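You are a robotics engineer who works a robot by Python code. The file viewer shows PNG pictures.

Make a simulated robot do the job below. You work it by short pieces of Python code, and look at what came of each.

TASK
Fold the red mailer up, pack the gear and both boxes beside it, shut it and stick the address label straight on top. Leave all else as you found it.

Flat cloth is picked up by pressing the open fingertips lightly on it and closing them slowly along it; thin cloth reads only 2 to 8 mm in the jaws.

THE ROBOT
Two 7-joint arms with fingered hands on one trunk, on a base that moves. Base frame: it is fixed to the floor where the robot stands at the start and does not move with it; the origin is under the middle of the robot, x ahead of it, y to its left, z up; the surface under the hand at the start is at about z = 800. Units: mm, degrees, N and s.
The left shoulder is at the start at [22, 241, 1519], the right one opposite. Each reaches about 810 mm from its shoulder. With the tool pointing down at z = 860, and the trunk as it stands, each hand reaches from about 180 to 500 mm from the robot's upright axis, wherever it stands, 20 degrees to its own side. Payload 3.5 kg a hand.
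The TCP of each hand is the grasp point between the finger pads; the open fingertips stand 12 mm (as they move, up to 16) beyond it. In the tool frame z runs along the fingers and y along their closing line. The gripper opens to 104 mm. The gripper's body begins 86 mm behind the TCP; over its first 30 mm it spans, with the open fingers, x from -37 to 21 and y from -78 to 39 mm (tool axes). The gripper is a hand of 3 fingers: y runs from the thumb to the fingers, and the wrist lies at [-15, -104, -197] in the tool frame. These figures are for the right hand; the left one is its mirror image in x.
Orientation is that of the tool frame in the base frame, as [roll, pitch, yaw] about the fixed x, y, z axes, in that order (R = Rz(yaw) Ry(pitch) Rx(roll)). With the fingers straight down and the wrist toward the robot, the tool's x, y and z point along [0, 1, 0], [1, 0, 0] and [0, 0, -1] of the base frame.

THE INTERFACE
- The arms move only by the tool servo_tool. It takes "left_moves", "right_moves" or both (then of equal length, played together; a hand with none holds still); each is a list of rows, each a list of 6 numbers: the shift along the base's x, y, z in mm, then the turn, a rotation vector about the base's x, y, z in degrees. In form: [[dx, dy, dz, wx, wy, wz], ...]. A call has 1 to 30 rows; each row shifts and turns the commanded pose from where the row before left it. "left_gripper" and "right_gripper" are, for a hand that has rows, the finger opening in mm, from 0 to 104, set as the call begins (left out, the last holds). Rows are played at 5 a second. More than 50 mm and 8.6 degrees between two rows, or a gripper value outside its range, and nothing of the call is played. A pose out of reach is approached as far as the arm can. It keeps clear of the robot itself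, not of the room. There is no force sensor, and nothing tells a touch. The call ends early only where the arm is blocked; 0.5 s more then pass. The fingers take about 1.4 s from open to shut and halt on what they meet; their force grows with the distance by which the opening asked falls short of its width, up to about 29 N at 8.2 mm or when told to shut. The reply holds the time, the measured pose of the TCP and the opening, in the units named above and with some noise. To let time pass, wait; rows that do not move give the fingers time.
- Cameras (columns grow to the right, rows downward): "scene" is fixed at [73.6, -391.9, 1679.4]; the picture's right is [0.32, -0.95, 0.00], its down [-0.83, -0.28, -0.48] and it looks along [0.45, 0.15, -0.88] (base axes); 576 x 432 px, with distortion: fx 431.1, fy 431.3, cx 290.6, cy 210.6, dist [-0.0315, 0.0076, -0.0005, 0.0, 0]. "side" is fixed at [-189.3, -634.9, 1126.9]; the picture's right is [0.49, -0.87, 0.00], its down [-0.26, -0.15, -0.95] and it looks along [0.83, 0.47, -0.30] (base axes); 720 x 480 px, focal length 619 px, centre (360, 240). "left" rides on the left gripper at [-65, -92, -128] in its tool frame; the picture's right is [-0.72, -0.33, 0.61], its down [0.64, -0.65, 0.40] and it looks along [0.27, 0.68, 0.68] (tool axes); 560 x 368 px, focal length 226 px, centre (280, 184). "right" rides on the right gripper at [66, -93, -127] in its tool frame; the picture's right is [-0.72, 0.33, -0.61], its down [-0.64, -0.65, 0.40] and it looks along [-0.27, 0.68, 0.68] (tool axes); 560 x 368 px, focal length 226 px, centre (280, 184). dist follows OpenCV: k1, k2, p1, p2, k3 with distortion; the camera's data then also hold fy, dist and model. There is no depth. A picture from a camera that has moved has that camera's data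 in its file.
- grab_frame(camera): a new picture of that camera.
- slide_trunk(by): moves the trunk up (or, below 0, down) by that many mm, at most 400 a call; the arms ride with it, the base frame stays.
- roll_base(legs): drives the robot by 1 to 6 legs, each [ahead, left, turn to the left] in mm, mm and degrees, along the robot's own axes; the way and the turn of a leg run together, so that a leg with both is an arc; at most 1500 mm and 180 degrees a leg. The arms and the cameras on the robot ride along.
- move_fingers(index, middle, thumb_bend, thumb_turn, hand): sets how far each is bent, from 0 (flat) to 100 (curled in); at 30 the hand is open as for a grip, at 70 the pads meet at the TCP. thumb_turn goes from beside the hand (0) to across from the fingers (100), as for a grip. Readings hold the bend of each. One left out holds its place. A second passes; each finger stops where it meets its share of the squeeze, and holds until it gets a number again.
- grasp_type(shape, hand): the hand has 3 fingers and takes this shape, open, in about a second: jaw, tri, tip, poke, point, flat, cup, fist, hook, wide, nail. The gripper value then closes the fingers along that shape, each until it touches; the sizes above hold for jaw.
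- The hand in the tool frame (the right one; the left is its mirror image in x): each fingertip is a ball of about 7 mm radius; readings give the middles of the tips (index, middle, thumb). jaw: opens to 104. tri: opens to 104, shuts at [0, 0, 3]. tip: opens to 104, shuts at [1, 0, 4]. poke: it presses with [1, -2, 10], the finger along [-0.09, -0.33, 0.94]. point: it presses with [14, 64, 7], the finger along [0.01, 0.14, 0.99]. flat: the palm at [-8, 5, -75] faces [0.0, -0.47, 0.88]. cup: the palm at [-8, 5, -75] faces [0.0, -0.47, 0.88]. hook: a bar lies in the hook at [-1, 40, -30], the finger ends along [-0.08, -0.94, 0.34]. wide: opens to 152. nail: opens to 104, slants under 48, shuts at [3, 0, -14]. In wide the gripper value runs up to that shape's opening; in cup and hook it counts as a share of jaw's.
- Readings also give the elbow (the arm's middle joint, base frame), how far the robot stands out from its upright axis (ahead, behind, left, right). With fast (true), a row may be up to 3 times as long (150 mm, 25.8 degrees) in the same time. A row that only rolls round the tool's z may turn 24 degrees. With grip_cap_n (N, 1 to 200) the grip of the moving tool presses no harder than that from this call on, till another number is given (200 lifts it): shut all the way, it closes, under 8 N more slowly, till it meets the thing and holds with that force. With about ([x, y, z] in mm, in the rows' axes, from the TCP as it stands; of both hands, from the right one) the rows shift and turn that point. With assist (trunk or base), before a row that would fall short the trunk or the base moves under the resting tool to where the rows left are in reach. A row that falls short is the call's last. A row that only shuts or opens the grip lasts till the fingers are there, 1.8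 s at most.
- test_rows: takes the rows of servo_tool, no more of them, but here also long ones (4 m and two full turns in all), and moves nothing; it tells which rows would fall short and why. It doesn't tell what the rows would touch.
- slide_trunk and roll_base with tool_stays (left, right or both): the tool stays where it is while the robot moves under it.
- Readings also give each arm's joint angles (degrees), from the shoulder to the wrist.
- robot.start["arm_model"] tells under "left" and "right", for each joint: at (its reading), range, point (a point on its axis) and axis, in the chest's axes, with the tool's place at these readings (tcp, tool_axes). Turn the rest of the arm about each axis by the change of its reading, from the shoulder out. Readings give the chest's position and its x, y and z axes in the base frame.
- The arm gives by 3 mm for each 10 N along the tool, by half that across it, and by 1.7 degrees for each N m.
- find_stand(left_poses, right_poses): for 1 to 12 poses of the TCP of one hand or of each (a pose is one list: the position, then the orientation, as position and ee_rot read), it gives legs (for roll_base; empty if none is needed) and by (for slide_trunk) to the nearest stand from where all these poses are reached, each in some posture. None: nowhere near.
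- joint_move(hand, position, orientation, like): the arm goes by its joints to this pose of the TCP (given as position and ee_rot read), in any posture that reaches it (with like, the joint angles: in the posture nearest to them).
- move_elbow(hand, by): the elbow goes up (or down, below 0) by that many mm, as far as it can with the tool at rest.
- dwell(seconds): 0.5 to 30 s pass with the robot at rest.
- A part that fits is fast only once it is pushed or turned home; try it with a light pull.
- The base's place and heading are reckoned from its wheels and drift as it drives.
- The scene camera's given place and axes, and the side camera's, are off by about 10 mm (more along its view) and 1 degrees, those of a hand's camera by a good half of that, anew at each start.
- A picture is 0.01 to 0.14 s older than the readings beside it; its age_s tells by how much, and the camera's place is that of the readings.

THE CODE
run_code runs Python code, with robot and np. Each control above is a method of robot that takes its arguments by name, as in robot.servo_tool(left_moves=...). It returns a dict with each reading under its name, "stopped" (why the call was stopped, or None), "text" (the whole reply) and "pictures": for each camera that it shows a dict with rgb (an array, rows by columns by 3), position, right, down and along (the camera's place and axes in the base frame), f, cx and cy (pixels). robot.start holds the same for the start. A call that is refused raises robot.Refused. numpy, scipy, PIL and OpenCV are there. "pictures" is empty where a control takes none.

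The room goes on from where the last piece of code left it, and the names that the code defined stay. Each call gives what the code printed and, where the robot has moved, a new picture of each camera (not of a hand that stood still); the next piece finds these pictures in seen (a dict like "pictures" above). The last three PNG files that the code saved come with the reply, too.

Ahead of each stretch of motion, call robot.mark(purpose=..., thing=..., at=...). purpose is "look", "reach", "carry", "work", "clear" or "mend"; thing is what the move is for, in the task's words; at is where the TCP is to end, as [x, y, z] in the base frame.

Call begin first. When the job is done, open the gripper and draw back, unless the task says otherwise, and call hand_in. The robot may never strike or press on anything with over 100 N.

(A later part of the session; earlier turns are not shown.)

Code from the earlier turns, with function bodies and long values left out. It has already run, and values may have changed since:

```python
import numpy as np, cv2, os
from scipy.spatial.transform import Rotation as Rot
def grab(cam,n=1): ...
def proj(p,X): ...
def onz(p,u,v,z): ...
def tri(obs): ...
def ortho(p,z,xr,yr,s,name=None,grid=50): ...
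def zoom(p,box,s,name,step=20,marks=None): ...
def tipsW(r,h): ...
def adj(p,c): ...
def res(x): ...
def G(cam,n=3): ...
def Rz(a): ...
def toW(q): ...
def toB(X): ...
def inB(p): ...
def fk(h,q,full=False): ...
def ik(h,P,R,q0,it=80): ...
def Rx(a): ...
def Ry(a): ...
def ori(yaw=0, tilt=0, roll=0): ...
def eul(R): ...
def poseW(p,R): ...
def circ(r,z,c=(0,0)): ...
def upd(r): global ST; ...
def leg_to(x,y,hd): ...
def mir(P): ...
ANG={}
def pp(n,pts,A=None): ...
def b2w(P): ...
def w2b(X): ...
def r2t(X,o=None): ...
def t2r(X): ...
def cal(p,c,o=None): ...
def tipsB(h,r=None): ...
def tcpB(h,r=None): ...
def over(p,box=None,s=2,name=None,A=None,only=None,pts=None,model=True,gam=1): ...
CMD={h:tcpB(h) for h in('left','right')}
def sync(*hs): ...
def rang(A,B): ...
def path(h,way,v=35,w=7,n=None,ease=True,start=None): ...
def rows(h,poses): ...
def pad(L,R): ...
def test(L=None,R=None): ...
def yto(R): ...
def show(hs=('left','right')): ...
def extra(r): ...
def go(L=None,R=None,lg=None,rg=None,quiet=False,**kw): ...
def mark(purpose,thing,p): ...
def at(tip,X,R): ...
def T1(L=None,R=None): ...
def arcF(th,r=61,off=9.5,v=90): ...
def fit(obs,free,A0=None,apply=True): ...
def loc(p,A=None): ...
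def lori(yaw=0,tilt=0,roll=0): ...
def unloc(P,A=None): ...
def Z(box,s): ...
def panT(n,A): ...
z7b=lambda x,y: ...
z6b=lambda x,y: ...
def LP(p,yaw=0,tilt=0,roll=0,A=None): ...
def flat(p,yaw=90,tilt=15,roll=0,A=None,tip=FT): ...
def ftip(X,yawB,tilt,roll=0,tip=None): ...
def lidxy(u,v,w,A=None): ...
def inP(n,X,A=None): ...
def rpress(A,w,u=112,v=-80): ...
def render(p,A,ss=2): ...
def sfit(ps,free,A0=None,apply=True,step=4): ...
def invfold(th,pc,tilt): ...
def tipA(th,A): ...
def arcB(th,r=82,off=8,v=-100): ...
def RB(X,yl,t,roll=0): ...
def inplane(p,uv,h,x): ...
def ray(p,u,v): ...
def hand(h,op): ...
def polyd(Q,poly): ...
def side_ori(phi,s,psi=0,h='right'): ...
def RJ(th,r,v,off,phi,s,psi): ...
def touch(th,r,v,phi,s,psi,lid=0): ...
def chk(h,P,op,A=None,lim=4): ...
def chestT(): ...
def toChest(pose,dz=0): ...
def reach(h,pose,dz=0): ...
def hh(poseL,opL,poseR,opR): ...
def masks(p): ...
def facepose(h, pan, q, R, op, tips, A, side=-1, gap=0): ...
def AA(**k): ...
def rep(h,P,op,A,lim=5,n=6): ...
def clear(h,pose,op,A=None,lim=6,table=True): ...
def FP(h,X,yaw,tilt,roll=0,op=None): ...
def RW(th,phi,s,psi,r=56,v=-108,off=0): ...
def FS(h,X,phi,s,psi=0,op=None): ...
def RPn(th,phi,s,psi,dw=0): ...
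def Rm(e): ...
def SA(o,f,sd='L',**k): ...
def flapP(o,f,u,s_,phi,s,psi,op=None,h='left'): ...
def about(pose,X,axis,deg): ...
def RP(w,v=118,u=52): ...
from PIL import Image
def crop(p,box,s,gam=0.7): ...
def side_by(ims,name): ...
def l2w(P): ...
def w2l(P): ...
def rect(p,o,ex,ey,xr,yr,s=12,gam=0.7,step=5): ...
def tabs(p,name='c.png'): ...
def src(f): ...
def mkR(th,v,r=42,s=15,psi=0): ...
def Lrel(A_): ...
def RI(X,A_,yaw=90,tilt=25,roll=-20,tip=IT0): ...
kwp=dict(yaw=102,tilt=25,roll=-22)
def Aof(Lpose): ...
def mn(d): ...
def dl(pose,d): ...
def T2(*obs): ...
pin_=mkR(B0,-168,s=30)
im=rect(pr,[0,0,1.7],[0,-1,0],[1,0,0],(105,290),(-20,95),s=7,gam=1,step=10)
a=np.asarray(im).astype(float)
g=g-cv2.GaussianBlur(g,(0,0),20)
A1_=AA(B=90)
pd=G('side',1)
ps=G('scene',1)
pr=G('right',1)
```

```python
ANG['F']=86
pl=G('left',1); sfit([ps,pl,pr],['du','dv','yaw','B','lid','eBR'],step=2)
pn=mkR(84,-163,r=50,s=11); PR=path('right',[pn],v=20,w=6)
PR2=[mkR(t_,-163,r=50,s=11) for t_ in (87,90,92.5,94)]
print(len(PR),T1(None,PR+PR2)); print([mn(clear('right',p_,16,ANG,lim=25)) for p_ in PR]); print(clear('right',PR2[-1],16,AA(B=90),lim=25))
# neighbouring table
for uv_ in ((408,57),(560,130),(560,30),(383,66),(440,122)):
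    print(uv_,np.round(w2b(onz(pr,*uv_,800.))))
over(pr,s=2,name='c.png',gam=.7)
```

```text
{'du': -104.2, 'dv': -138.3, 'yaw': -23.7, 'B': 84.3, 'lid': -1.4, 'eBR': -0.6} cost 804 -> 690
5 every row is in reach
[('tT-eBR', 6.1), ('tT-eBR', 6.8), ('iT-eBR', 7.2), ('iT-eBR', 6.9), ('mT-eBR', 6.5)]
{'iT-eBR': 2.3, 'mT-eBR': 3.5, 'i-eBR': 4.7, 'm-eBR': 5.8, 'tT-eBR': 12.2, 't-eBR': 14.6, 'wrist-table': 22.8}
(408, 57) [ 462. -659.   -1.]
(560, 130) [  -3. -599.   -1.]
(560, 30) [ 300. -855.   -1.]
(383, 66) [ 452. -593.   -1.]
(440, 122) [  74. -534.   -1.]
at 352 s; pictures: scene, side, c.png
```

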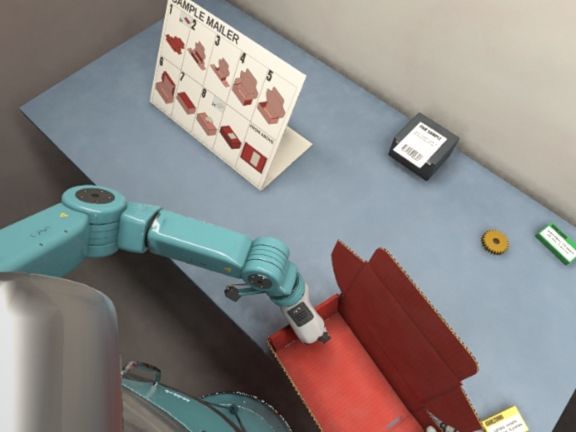

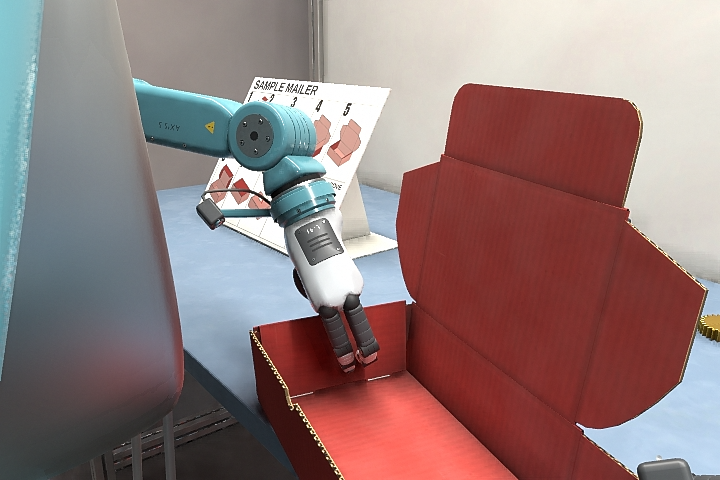

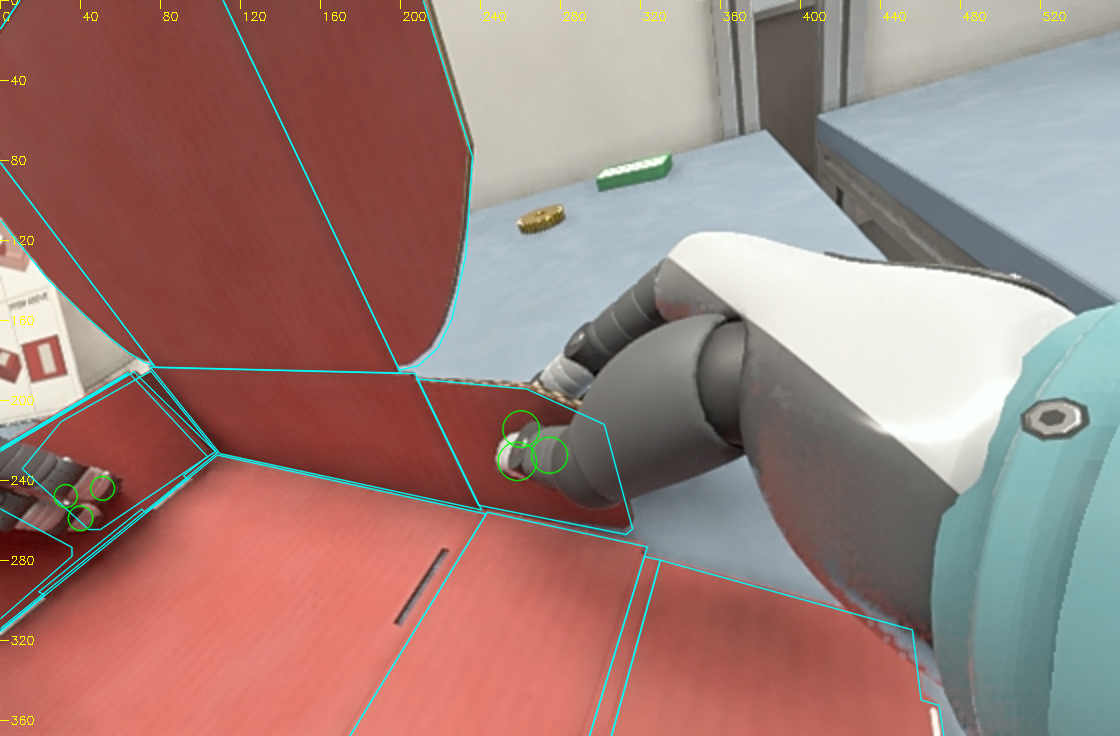

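```python
Xh=loc([80,0,1]); axv=Rz(ANG['yaw'])@np.array([0,1.,0])
def rotabout(pose,X,ax,deg):
    D=Rot.from_rotvec(np.radians(deg)*np.array(ax,float)).as_matrix(); return (X+D@(pose[0]-X),D@pose[1])
PR=[rotabout(CMD['right'],Xh,axv,-d_) for d_ in (2,4.5,6.5,7.5)]
print(np.round(unloc(PR[-1][0]),1),np.round(unloc(CMD['right'][0]),1),T1(None,PR))
mark('work','red mailer: back wall',PR[-1][0])
go(None,PR)
pd=G('side',1); ps=G('scene',1); pr=G('right',1); pl=G('left',1)
ANG['B']=89
sfit([ps,pd,pr,pl],['du','dv','yaw','B','lid'],step=2)
over(pd,s=2,name='c.png',gam=.7)
for h in ('left','right'):
    print(h,[np.round(unloc(np.array(t)),1) for t in tipsB(h)])
```

```text
[  81.6 -167.4   43.5] [  87.1 -167.4   42.9] every row is in reach
right tcp [ -98.63 -322.65   45.9 ] ytr [-19.77  10.01  59.55] err [-1.93  1.78  2.38] 0.12 open 0.1 q [-27.3, 16.6, 22.4, 94.4, 111.3, -44.6, -37.3]
   tips [[-91.9, -318.6, 51.1], [-94.6, -326.7, 36.6], [-103.3, -317.3, 45.1]] tool [[6.8, 5.8, 3.1], [-9.9, 3.5, 3.0], [2.0, -6.2, 2.8]] [70.0, 71.0, 72.0, 100.0]
chest [-398.89   -9.85  486.  ] pitch 4.0 t 352.8
{'du': -105.2, 'dv': -135.8, 'yaw': -24.2, 'B': 88.6, 'lid': -3.3} cost 3384 -> 1370
left [array([  8.1, 105.4,  28.5]), array([ 23.8, 104.3,  37.1]), array([ 13.2, 133.1,  35.9])]
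right [array([  87. , -161.2,   51.1]), array([  87.9, -169.7,   36.6]), array([  76.1, -164.8,   45.1])]
at 353 s; pictures: scene, right, side, c.png
```

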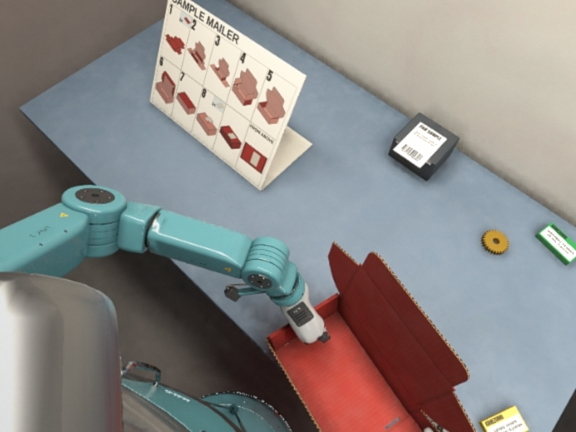

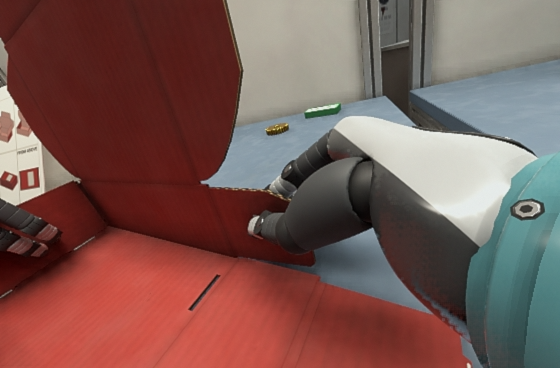

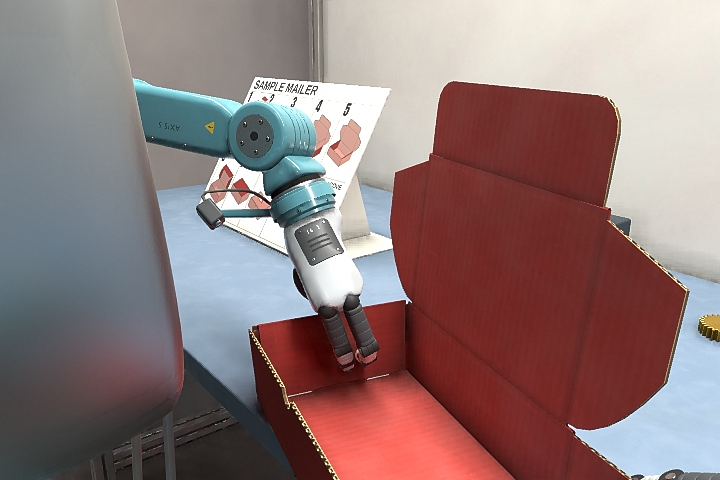

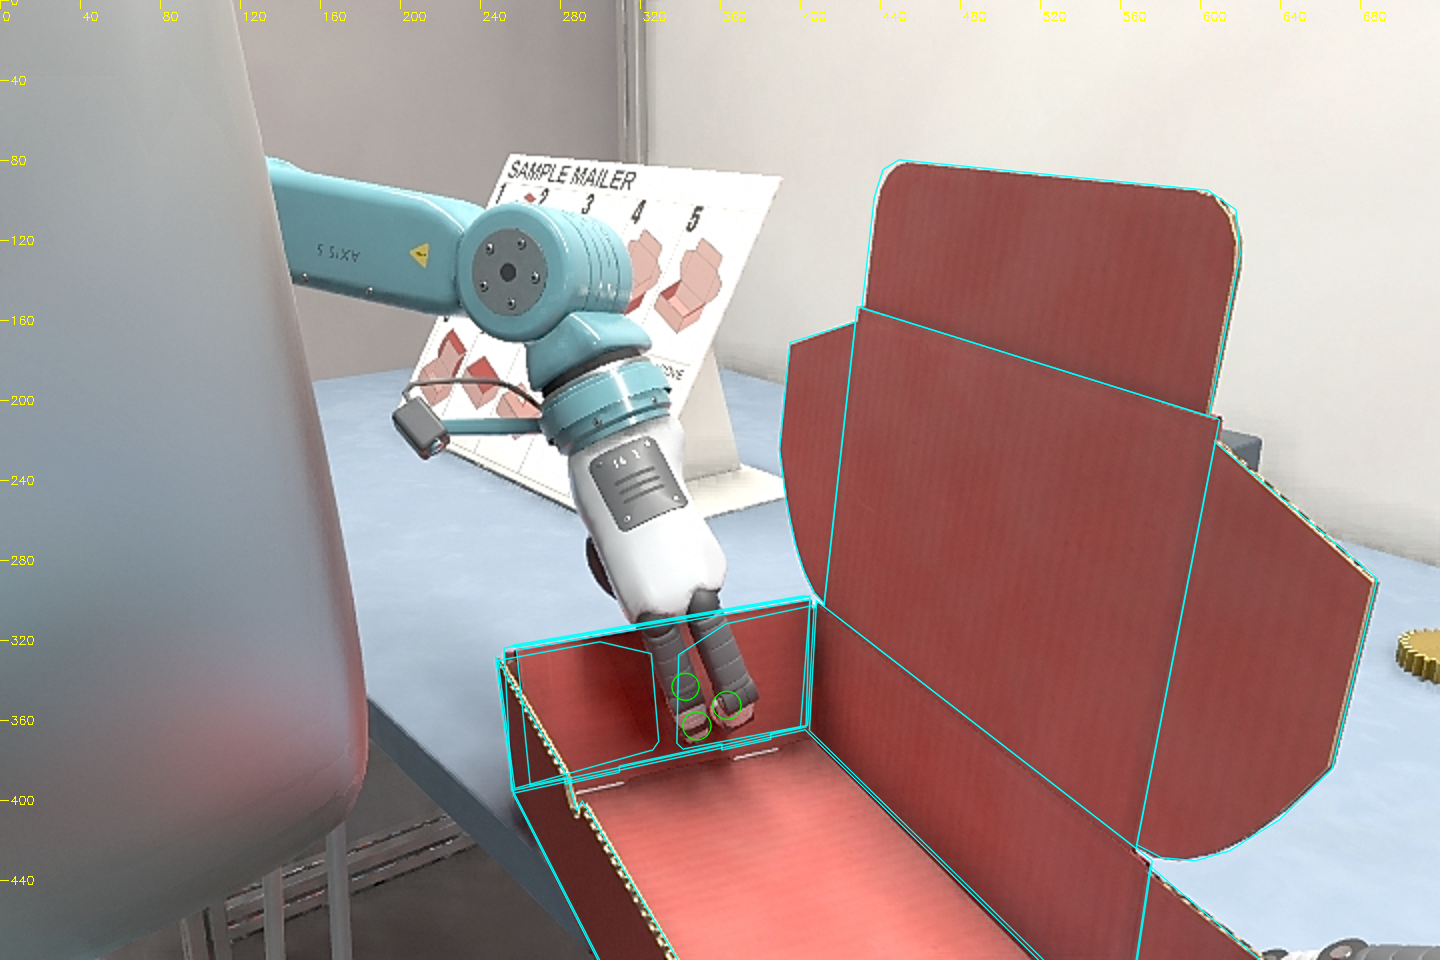

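```python
PR=[rotabout(CMD['right'],Xh,axv,-d_) for d_ in (1.5,2.5)]
go(None,PR,quiet=True)
Lc=dl(CMD['left'],[0,3.5,0])
mark('work','red mailer: left double wall',Lc[0])
r=go([Lc]*4,None,lg=0,grip_cap_n=18)
pd=G('side',1); ps=G('scene',1); pr=G('right',1); pl=G('left',1)
ANG['B']=90
sfit([ps,pd,pr,pl],['du','dv','yaw','B','lid'],step=2)
over(pd,box=(230,280,450,430),s=5,name='c.png',gam=.7)
for h in ('left','right'):
    print(h,[np.round(unloc(np.array(t)),1) for t in tipsB(h)])
```

```text
left tcp [-45.03 -32.23  35.3 ] ytr [-114.1    -8.09   17.88] err [ 3.43 -0.6   0.3 ] 0.33 open 10.5 q [51.7, 20.1, -82.9, 92.6, -119.1, 52.0, 126.3]
   tips [[-51.0, -38.1, 29.7], [-38.4, -46.5, 34.6], [-41.1, -22.8, 35.3]] tool [[-4.3, 8.5, 3.3], [11.5, 10.3, 2.9], [-0.7, -10.1, 1.3]] [70.0, 69.0, 66.0, 100.0]
chest [-398.84   -9.63  486.  ] pitch 4.0 t 355.5
{'du': -106.3, 'dv': -137.2, 'yaw': -23.9, 'B': 90.9, 'lid': -2.6} cost 3203 -> 1274
left [array([ 10.3, 113. ,  29.7]), array([ 25.2, 110.5,  34.6]), array([ 13.2, 131. ,  35.3])]
right [array([  85.9, -159.8,   49.1]), array([  87.6, -168.4,   32.2]), array([  76. , -163.7,   42.3])]
at 356 s; pictures: scene, left, side, c.png
```

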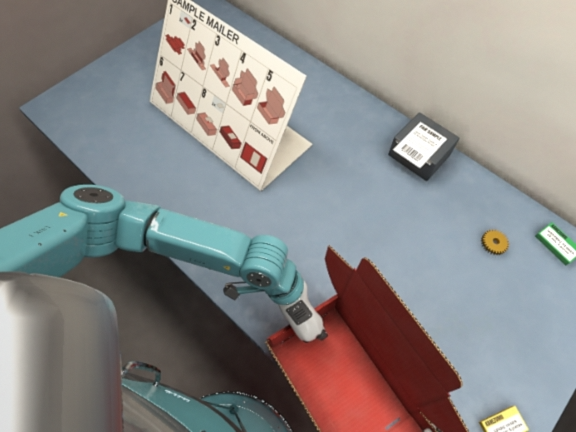

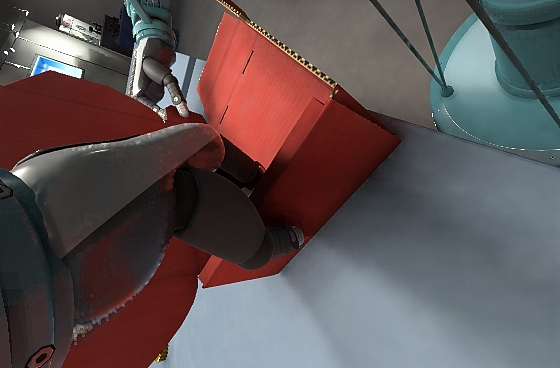

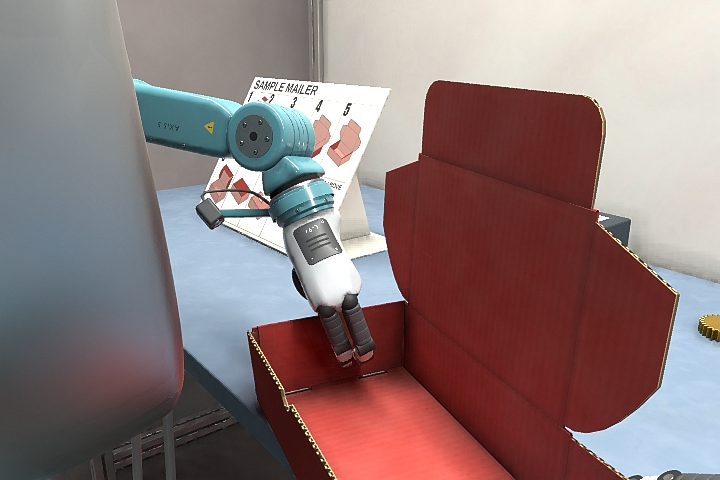

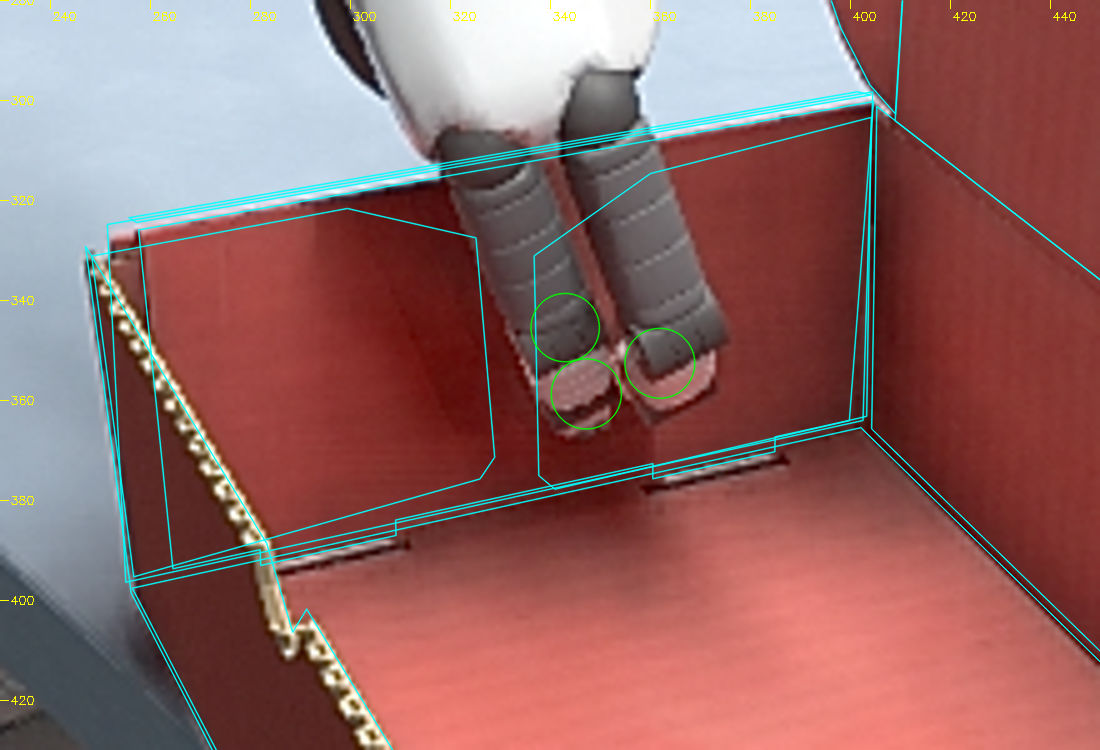

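```python
ANG['F']=85.5
IT1=np.array([6,12.5,3.9]); MT1=np.array([-11,12.5,3.9])
PR0=path('right',[dl(CMD['right'],[0,-32,12]),dl(CMD['right'],[-6,-62,28])],v=25,w=7,ease=False)
pre=RI([-101,116,64],ANG,tip=MT1,**kwp)
PR=path('right',[(loc([20,-205,100]),side_ori(92,50,5)),LP([-35,-50,112],88,25,-10),RI([-100,80,108],ANG,tip=MT1,**kwp),RI([-106,110,80],ANG,tip=MT1,**kwp),pre],v=38,w=7.5,start=PR0[-1])
push=RI([-81.5,116,63],ANG,tip=MT1,**kwp)
PP=path('right',[push],v=5,w=4,start=pre)
hov=RI([-64,117.3,89],ANG,tip=IT1,**kwp)
PH=path('right',[dl(push,[-9,0,5]),RI([-102,114,106],ANG,tip=IT1,**kwp),RI([-74,117,108],ANG,tip=IT1,**kwp),hov],v=18,w=5,start=push)
t_=T1(None,PR0+PR); print(len(PR0),len(PR),t_)
c1=[mn(clear('right',p_,10,ANG,lim=8)) for p_ in PR[1::2]+PR[-1:]]; print(c1)
print(clear('right',push,10,AA(F=90),lim=6)); print([mn(clear('right',p_,10,AA(F=90),lim=8)) for p_ in PH])
if t_.startswith('every') and all(c is None or c[1]>2 for c in c1):
    mark('clear','red mailer: back wall',PR0[-1][0]); go(None,[CMD['right']]+PR0,rg=28,quiet=True)
    mark('reach','red mailer: front wall',pre[0]); go(None,PR,rg=10,quiet=True)
    mark('work','red mailer: front wall',push[0]); go(None,PP)
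    pl=G('left',1); over(pl,box=(180,0,430,320),s=3,name='b.png',gam=.7,A=AA(F=90))
    for h in ('left','right'):
        print(h,[np.round(unloc(np.array(t)),1) for t in tipsB(h)])
```

```text
3 23 every row is in reach
[None, None, None, None, None, None, None, None, None, None, None, ('mT-F', 7.5)]
{'mT-F': -7.0, 'm-F': -5.2, 'tT-F': -1.1, 'mT-iL': -1.0, 't-F': -0.4, 'mT-eFL': -0.1, 'm-iL': 0.2, 'm-eFL': 0.3, 'm-sL': 2.3, 'mT-oL': 3.3, 'm-oL': 3.3}
[('mT-F', 2.0), ('mT-F', 2.2), None, None, None, None, None, ('iT-sL', 2.1)]
right tcp [-150.09   -4.29   58.1 ] ytr [ 78.37  25.15 -21.64] err [-2.63  2.29  0.84] 0.58 open 10.6 q [-19.9, 16.3, -30.1, 120.3, 42.2, -35.8, -68.0]
   tips [[-152.0, 9.8, 57.7], [-136.0, 4.1, 63.7], [-151.6, -14.8, 49.4]] tool [[6.6, 12.0, 3.9], [-11.4, 12.4, 4.1], [0.7, -13.3, 3.4]] [67.0, 65.0, 66.0, 100.0]
chest [-399.79   -8.62  486.3 ] pitch 4.0 t 364.5
left [array([  8.3, 112.1,  31.1]), array([ 25.3, 111.5,  37.5]), array([ 15.8, 130.6,  36.7])]
right [array([-101.4,  115.9,   57.7]), array([-84.5, 117.1,  63.7]), array([-91.1,  93.5,  49.4])]
at 365 s; pictures: scene, right, side, b.png
```

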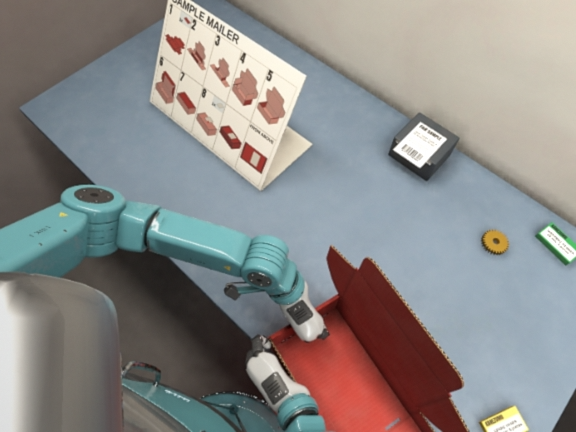

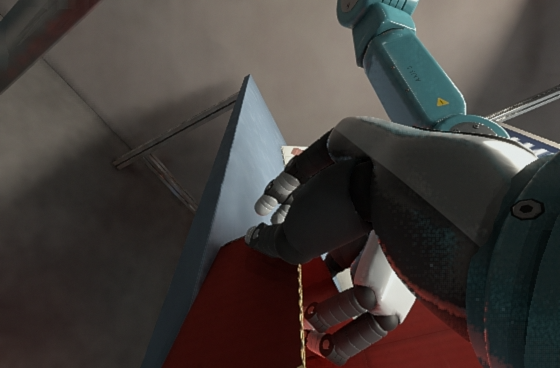

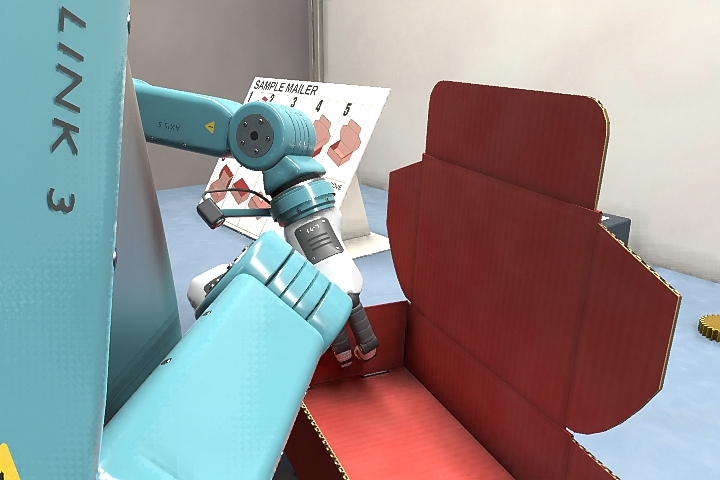

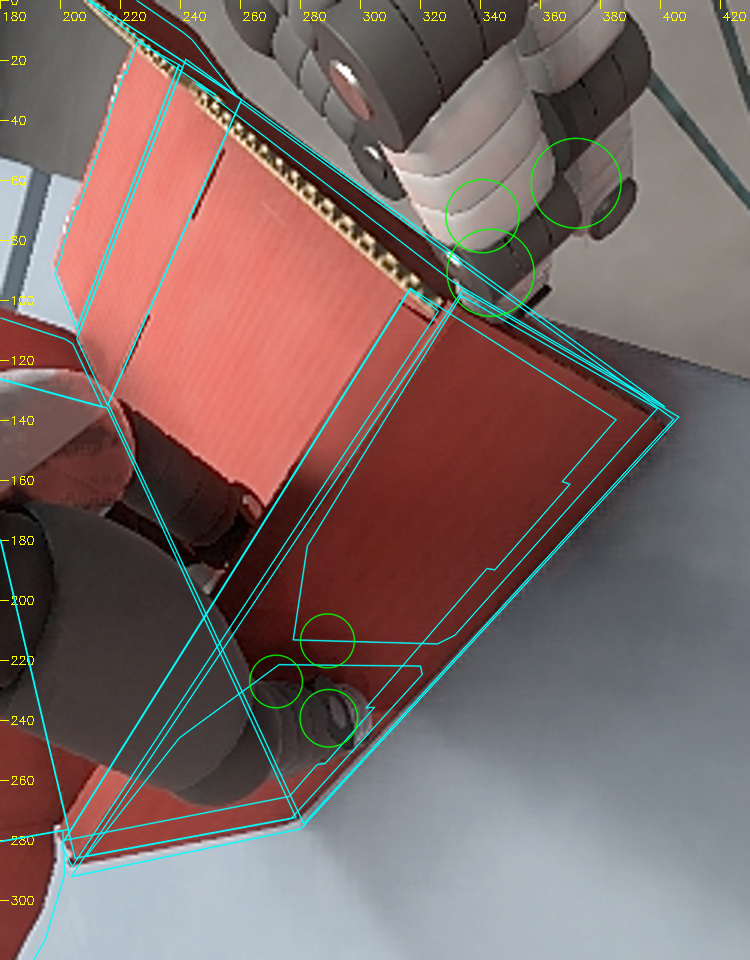

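```python
mark('reach','red mailer: left inner wall top',hov[0]); go(None,PH)
pl=G('left',1); pr=G('right',1)
over(pl,box=(250,50,370,170),s=8,name='a.png',gam=.6,model=False); over(pr,box=(220,170,320,270),s=9,name='b.png',gam=.6,model=False)
for h in ('left','right'):
    print(h,[np.round(unloc(np.array(t)),1) for t in tipsB(h)])
```

```text
right tcp [-116.64  -16.37   90.4 ] ytr [ 78.06  25.12 -21.86] err [-0.58  2.01  1.37] 0.18 open 10.6 q [-15.6, 14.9, -26.0, 123.9, 42.6, -44.0, -64.3]
   tips [[-118.4, -2.2, 90.0], [-102.8, -8.3, 95.3], [-118.2, -26.9, 81.7]] tool [[6.6, 12.0, 3.9], [-11.0, 11.8, 4.5], [0.7, -13.3, 3.4]] [67.0, 67.0, 66.0, 100.0]
chest [-399.67   -8.7   486.4 ] pitch 4.0 t 366.8
left [array([  7.8, 111.7,  29.4]), array([ 23.5, 110.8,  35.9]), array([ 14.4, 129.1,  34. ])]
right [array([-65.8, 118.4,  90. ]), array([-49.1, 119.2,  95.3]), array([-55.7,  96. ,  81.7])]
at 367 s; pictures: scene, right, side, a.png, b.png
```

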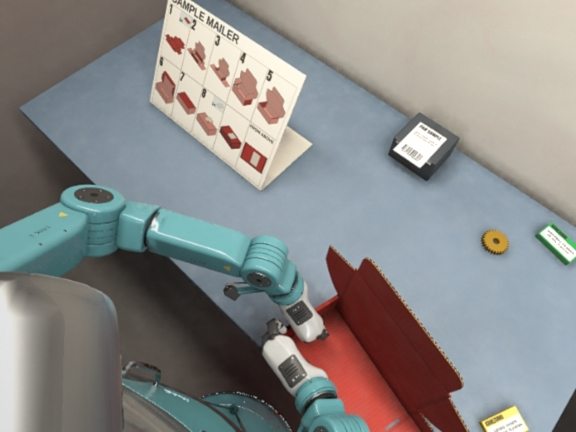

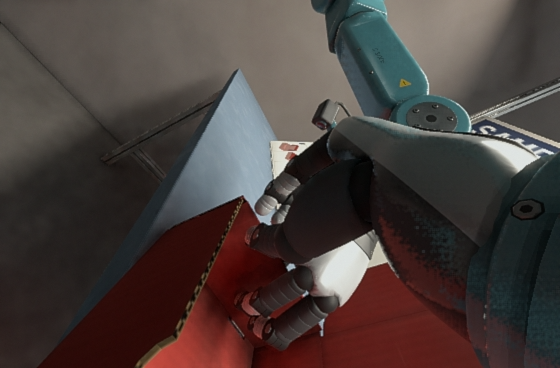

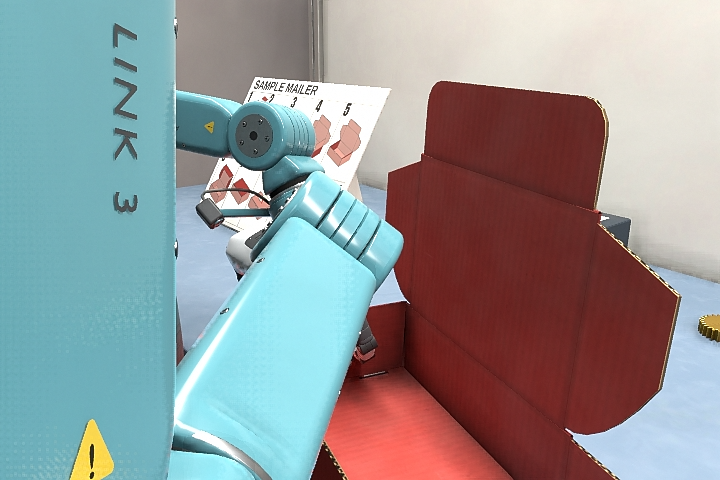

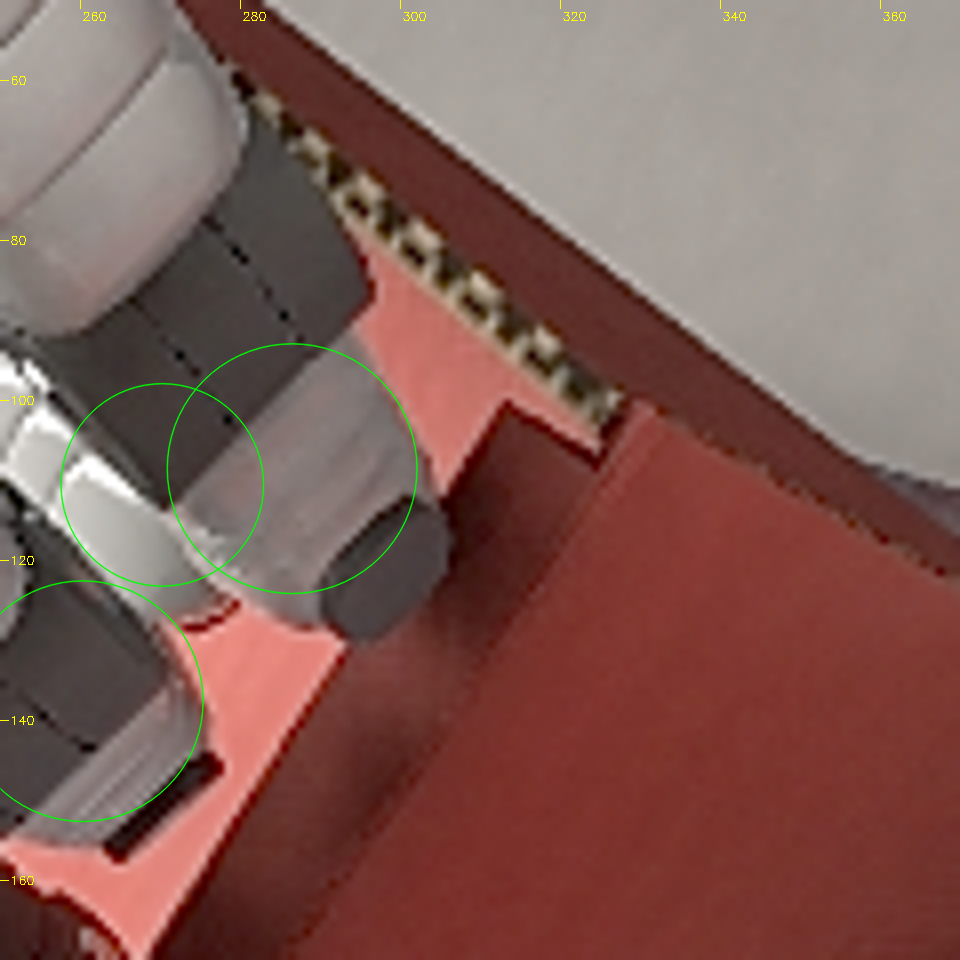

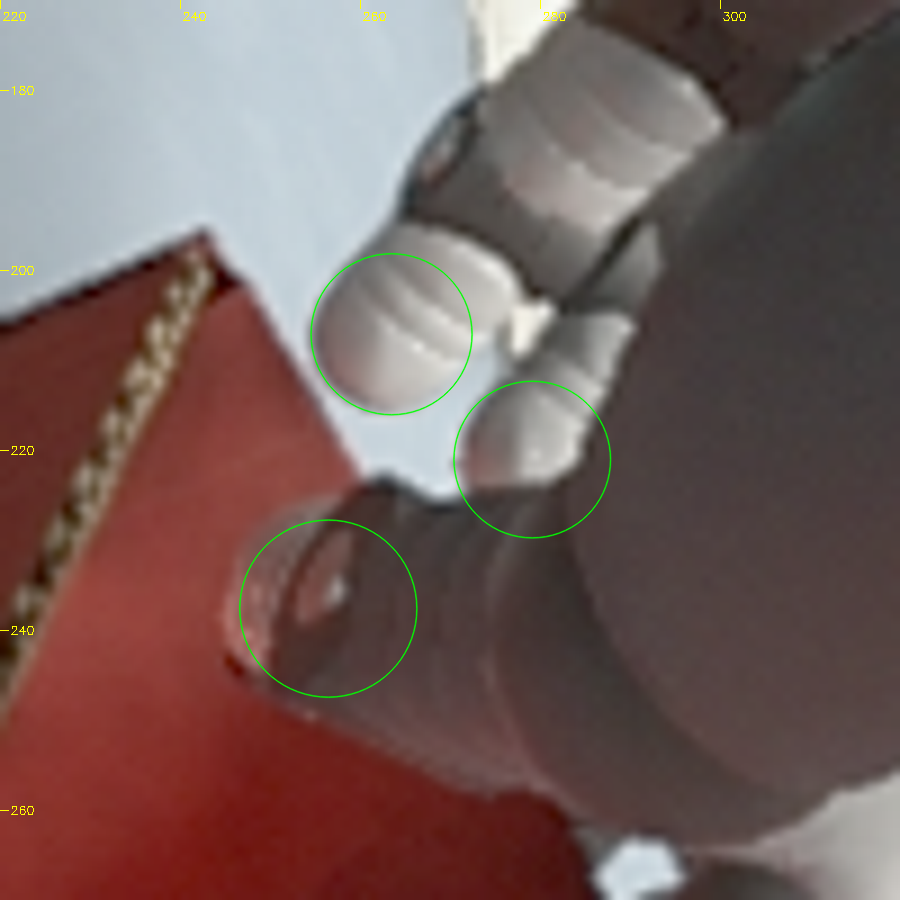

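```python
X_,e_=tri([(pl,313.3,100),(pr,247.3,201.5)]); cn=w2l(X_); ti=unloc(np.array(tipsB('right')[0])); print(np.round(cn,1),e_,np.round(ti,1))
dv_=np.clip(cn[1]-2.3-ti[1],-5,2); c_=CMD['right']
PR=path('right',[dl(c_,[1,dv_,-3]),dl(c_,[1,dv_,cn[2]-6-ti[2]])],v=4,w=4)
mark('work','red mailer: left inner wall top',PR[-1][0])
go(None,PR); show(('left',))
pl=G('left',2); pd=G('side',2); pr=G('right',2)
side_by([rect(pl,[77,0,0],[0,1,0],[0,0,1],(108,138),(62,97),s=15),crop(pl,(270,60,370,160),5)],'a.png')
crop(pr,(180,180,320,368),5,.5).save('b.png'); crop(pd,(340,350,420,390),12).save('c.png')
for h in ('left','right'):
    print(h,[np.round(unloc(np.array(t)),1) for t in tipsB(h)])
```

```text
[-74.7 120.   80.3] [array([ 0.4, -0.3]), array([0.2, 0.2])] [-65.8 118.4  90. ]
right tcp [-114.67  -17.34   82.7 ] ytr [ 78.28  26.05 -22.04] err [0.78 2.12 9.36] 1.06 open 11.8 q [-15.2, 16.0, -26.5, 121.8, 45.2, -41.0, -66.1]
   tips [[-115.4, -0.0, 83.6], [-100.9, -9.4, 87.8], [-116.2, -27.7, 73.8]] tool [[6.4, 15.5, 4.5], [-11.0, 11.8, 4.5], [0.7, -13.3, 3.4]] [64.0, 67.0, 66.0, 100.0]
chest [-399.7   -8.6  485.2] pitch 4.0 t 368.5
left tcp [-45.37 -32.52  35.3 ] ytr [-114.11   -8.1    17.78] err [ 3.09 -0.88  0.3 ] 0.37 open 7.2 q [51.7, 20.0, -82.9, 92.6, -119.2, 52.1, 126.4]
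   tips [[-52.7, -38.1, 29.4], [-38.7, -45.3, 36.0], [-39.6, -24.9, 34.1]] tool [[-5.6, 8.8, 3.1], [11.4, 8.7, 1.6], [1.3, -9.1, 3.0]] [70.0, 70.0, 68.0, 100.0]
chest [-399.7   -8.6  485.2] pitch 4.0 t 368.5
left [array([  8.8, 112.4,  29.4]), array([ 24.5, 111.5,  36. ]), array([ 15.4, 129.7,  34.1])]
right [array([-64. , 121.7,  83.6]), array([-46.9, 119.1,  87.8]), array([-53.4,  96.1,  73.8])]
at 369 s; pictures: scene, right, side, a.png, b.png, c.png
```

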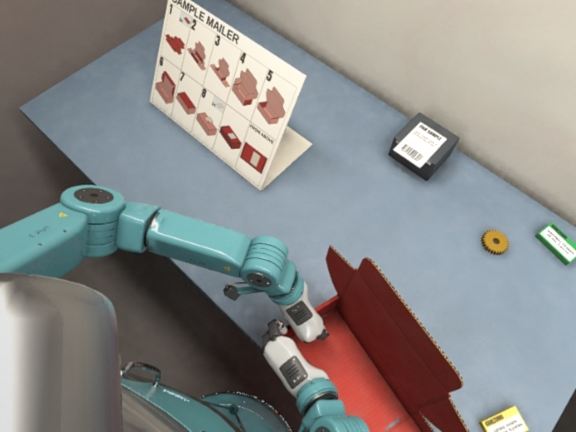

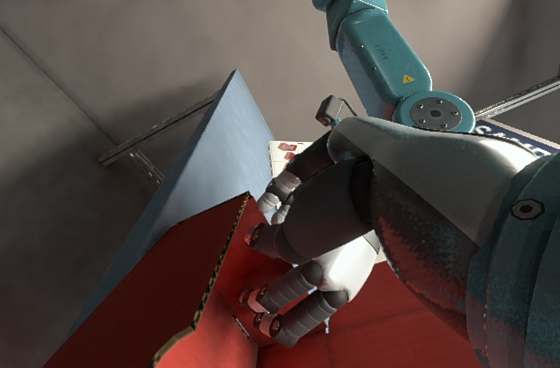

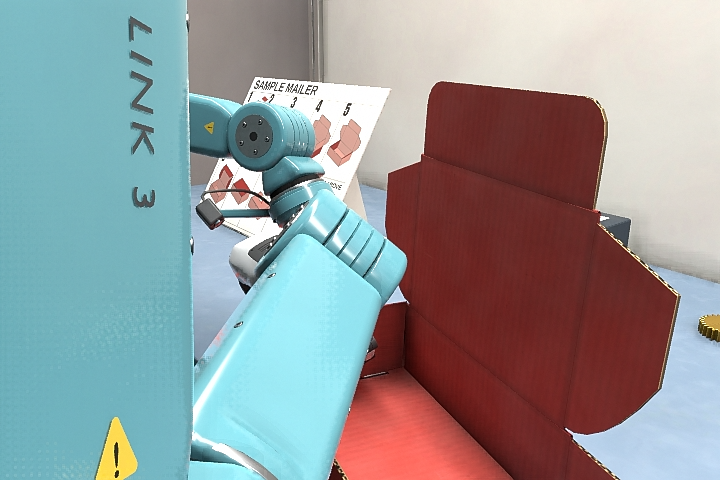

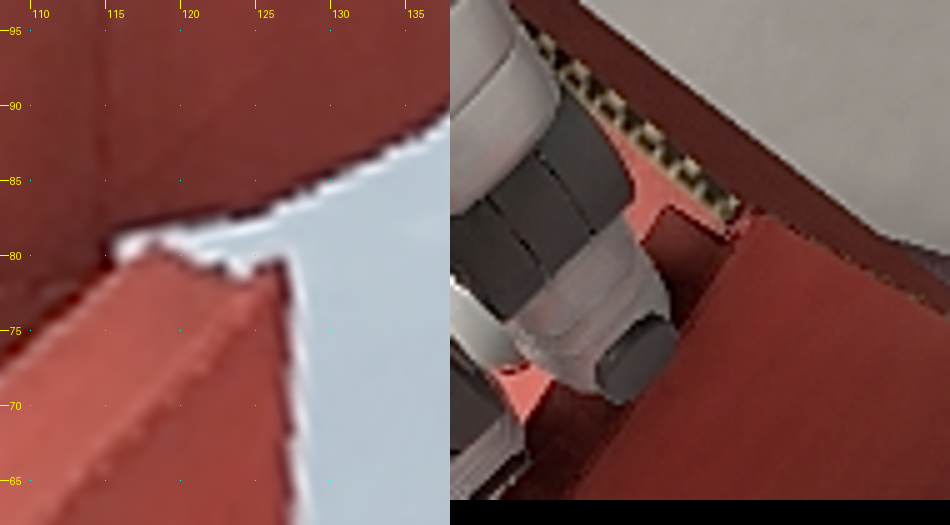

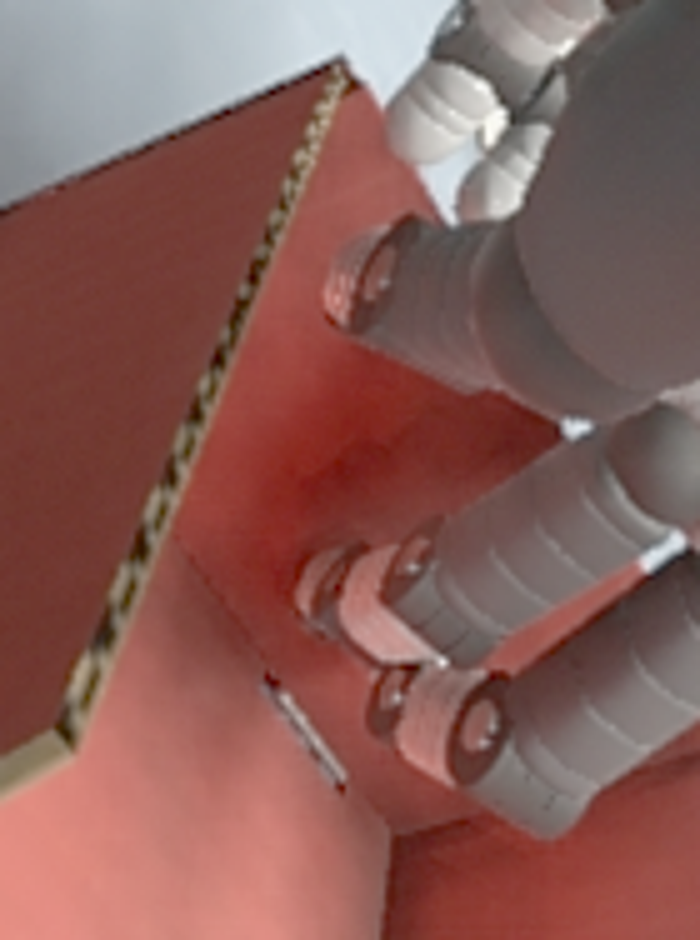

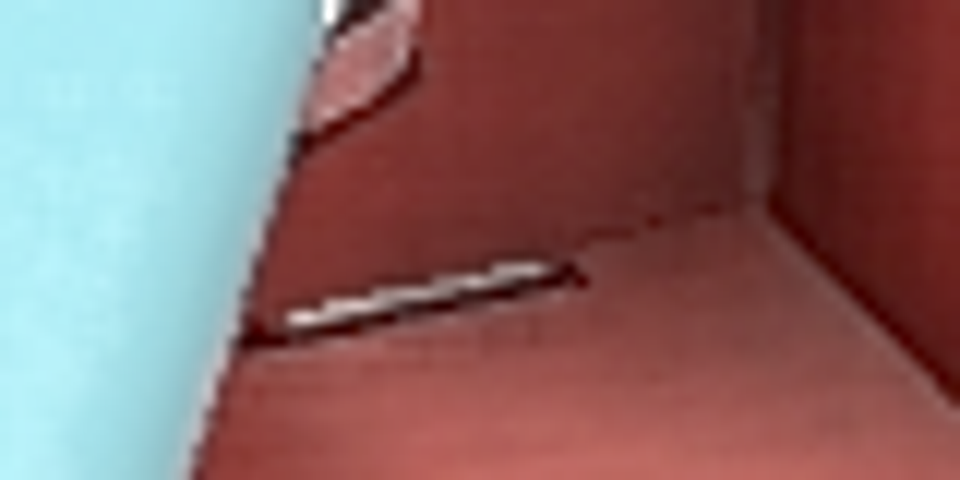

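```python
mark('work','red mailer: left inner wall top',CMD['right'][0])
r=upd(robot.servo_tool(left_moves=[[0]*6]*2,left_gripper=0,grip_cap_n=3)); show()
pl=G('left',2); pd=G('side',2); pr=G('right',2)
side_by([rect(pl,[77,0,0],[0,1,0],[0,0,1],(108,138),(62,97),s=15),crop(pl,(270,60,370,160),5)],'a.png')
crop(pr,(180,180,320,368),5,.5).save('b.png'); crop(pd,(340,350,420,390),12).save('c.png')
for h in ('left','right'):
    print(h,[np.round(unloc(np.array(t)),1) for t in tipsB(h)])
```

```text
left tcp [-45.69 -32.49  35.8 ] ytr [-114.13   -8.     17.88] err [ 2.77 -0.85  0.8 ] 0.29 open 8.7 q [51.7, 20.0, -82.9, 92.7, -119.3, 52.1, 126.5]
   tips [[-53.0, -39.5, 29.6], [-39.3, -46.5, 34.7], [-39.3, -21.7, 34.6]] tool [[-5.1, 10.2, 3.4], [11.1, 10.2, 3.2], [0.5, -12.2, 3.2]] [68.0, 68.0, 67.0, 100.0]
right tcp [-114.93  -17.1    83.1 ] ytr [ 78.18  26.05 -22.04] err [0.52 2.36 9.76] 1.05 open 10.5 q [-15.3, 16.0, -26.5, 121.9, 45.2, -41.0, -66.1]
   tips [[-116.0, -3.0, 83.2], [-101.1, -9.1, 88.2], [-116.5, -27.5, 74.2]] tool [[5.8, 12.2, 4.0], [-11.0, 11.8, 4.5], [0.7, -13.3, 3.4]] [65.0, 67.0, 66.0, 100.0]
chest [-399.82   -8.52  485.2 ] pitch 4.0 t 369.5
left [array([  9.1, 110.9,  29.6]), array([ 24.4, 110.1,  34.7]), array([ 14.4, 132.8,  34.6])]
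right [array([-63.2, 118.7,  83.2]), array([-47.2, 119.2,  88.2]), array([-53.8,  96.2,  74.2])]
at 369 s; pictures: scene, side, a.png, b.png, c.png
```

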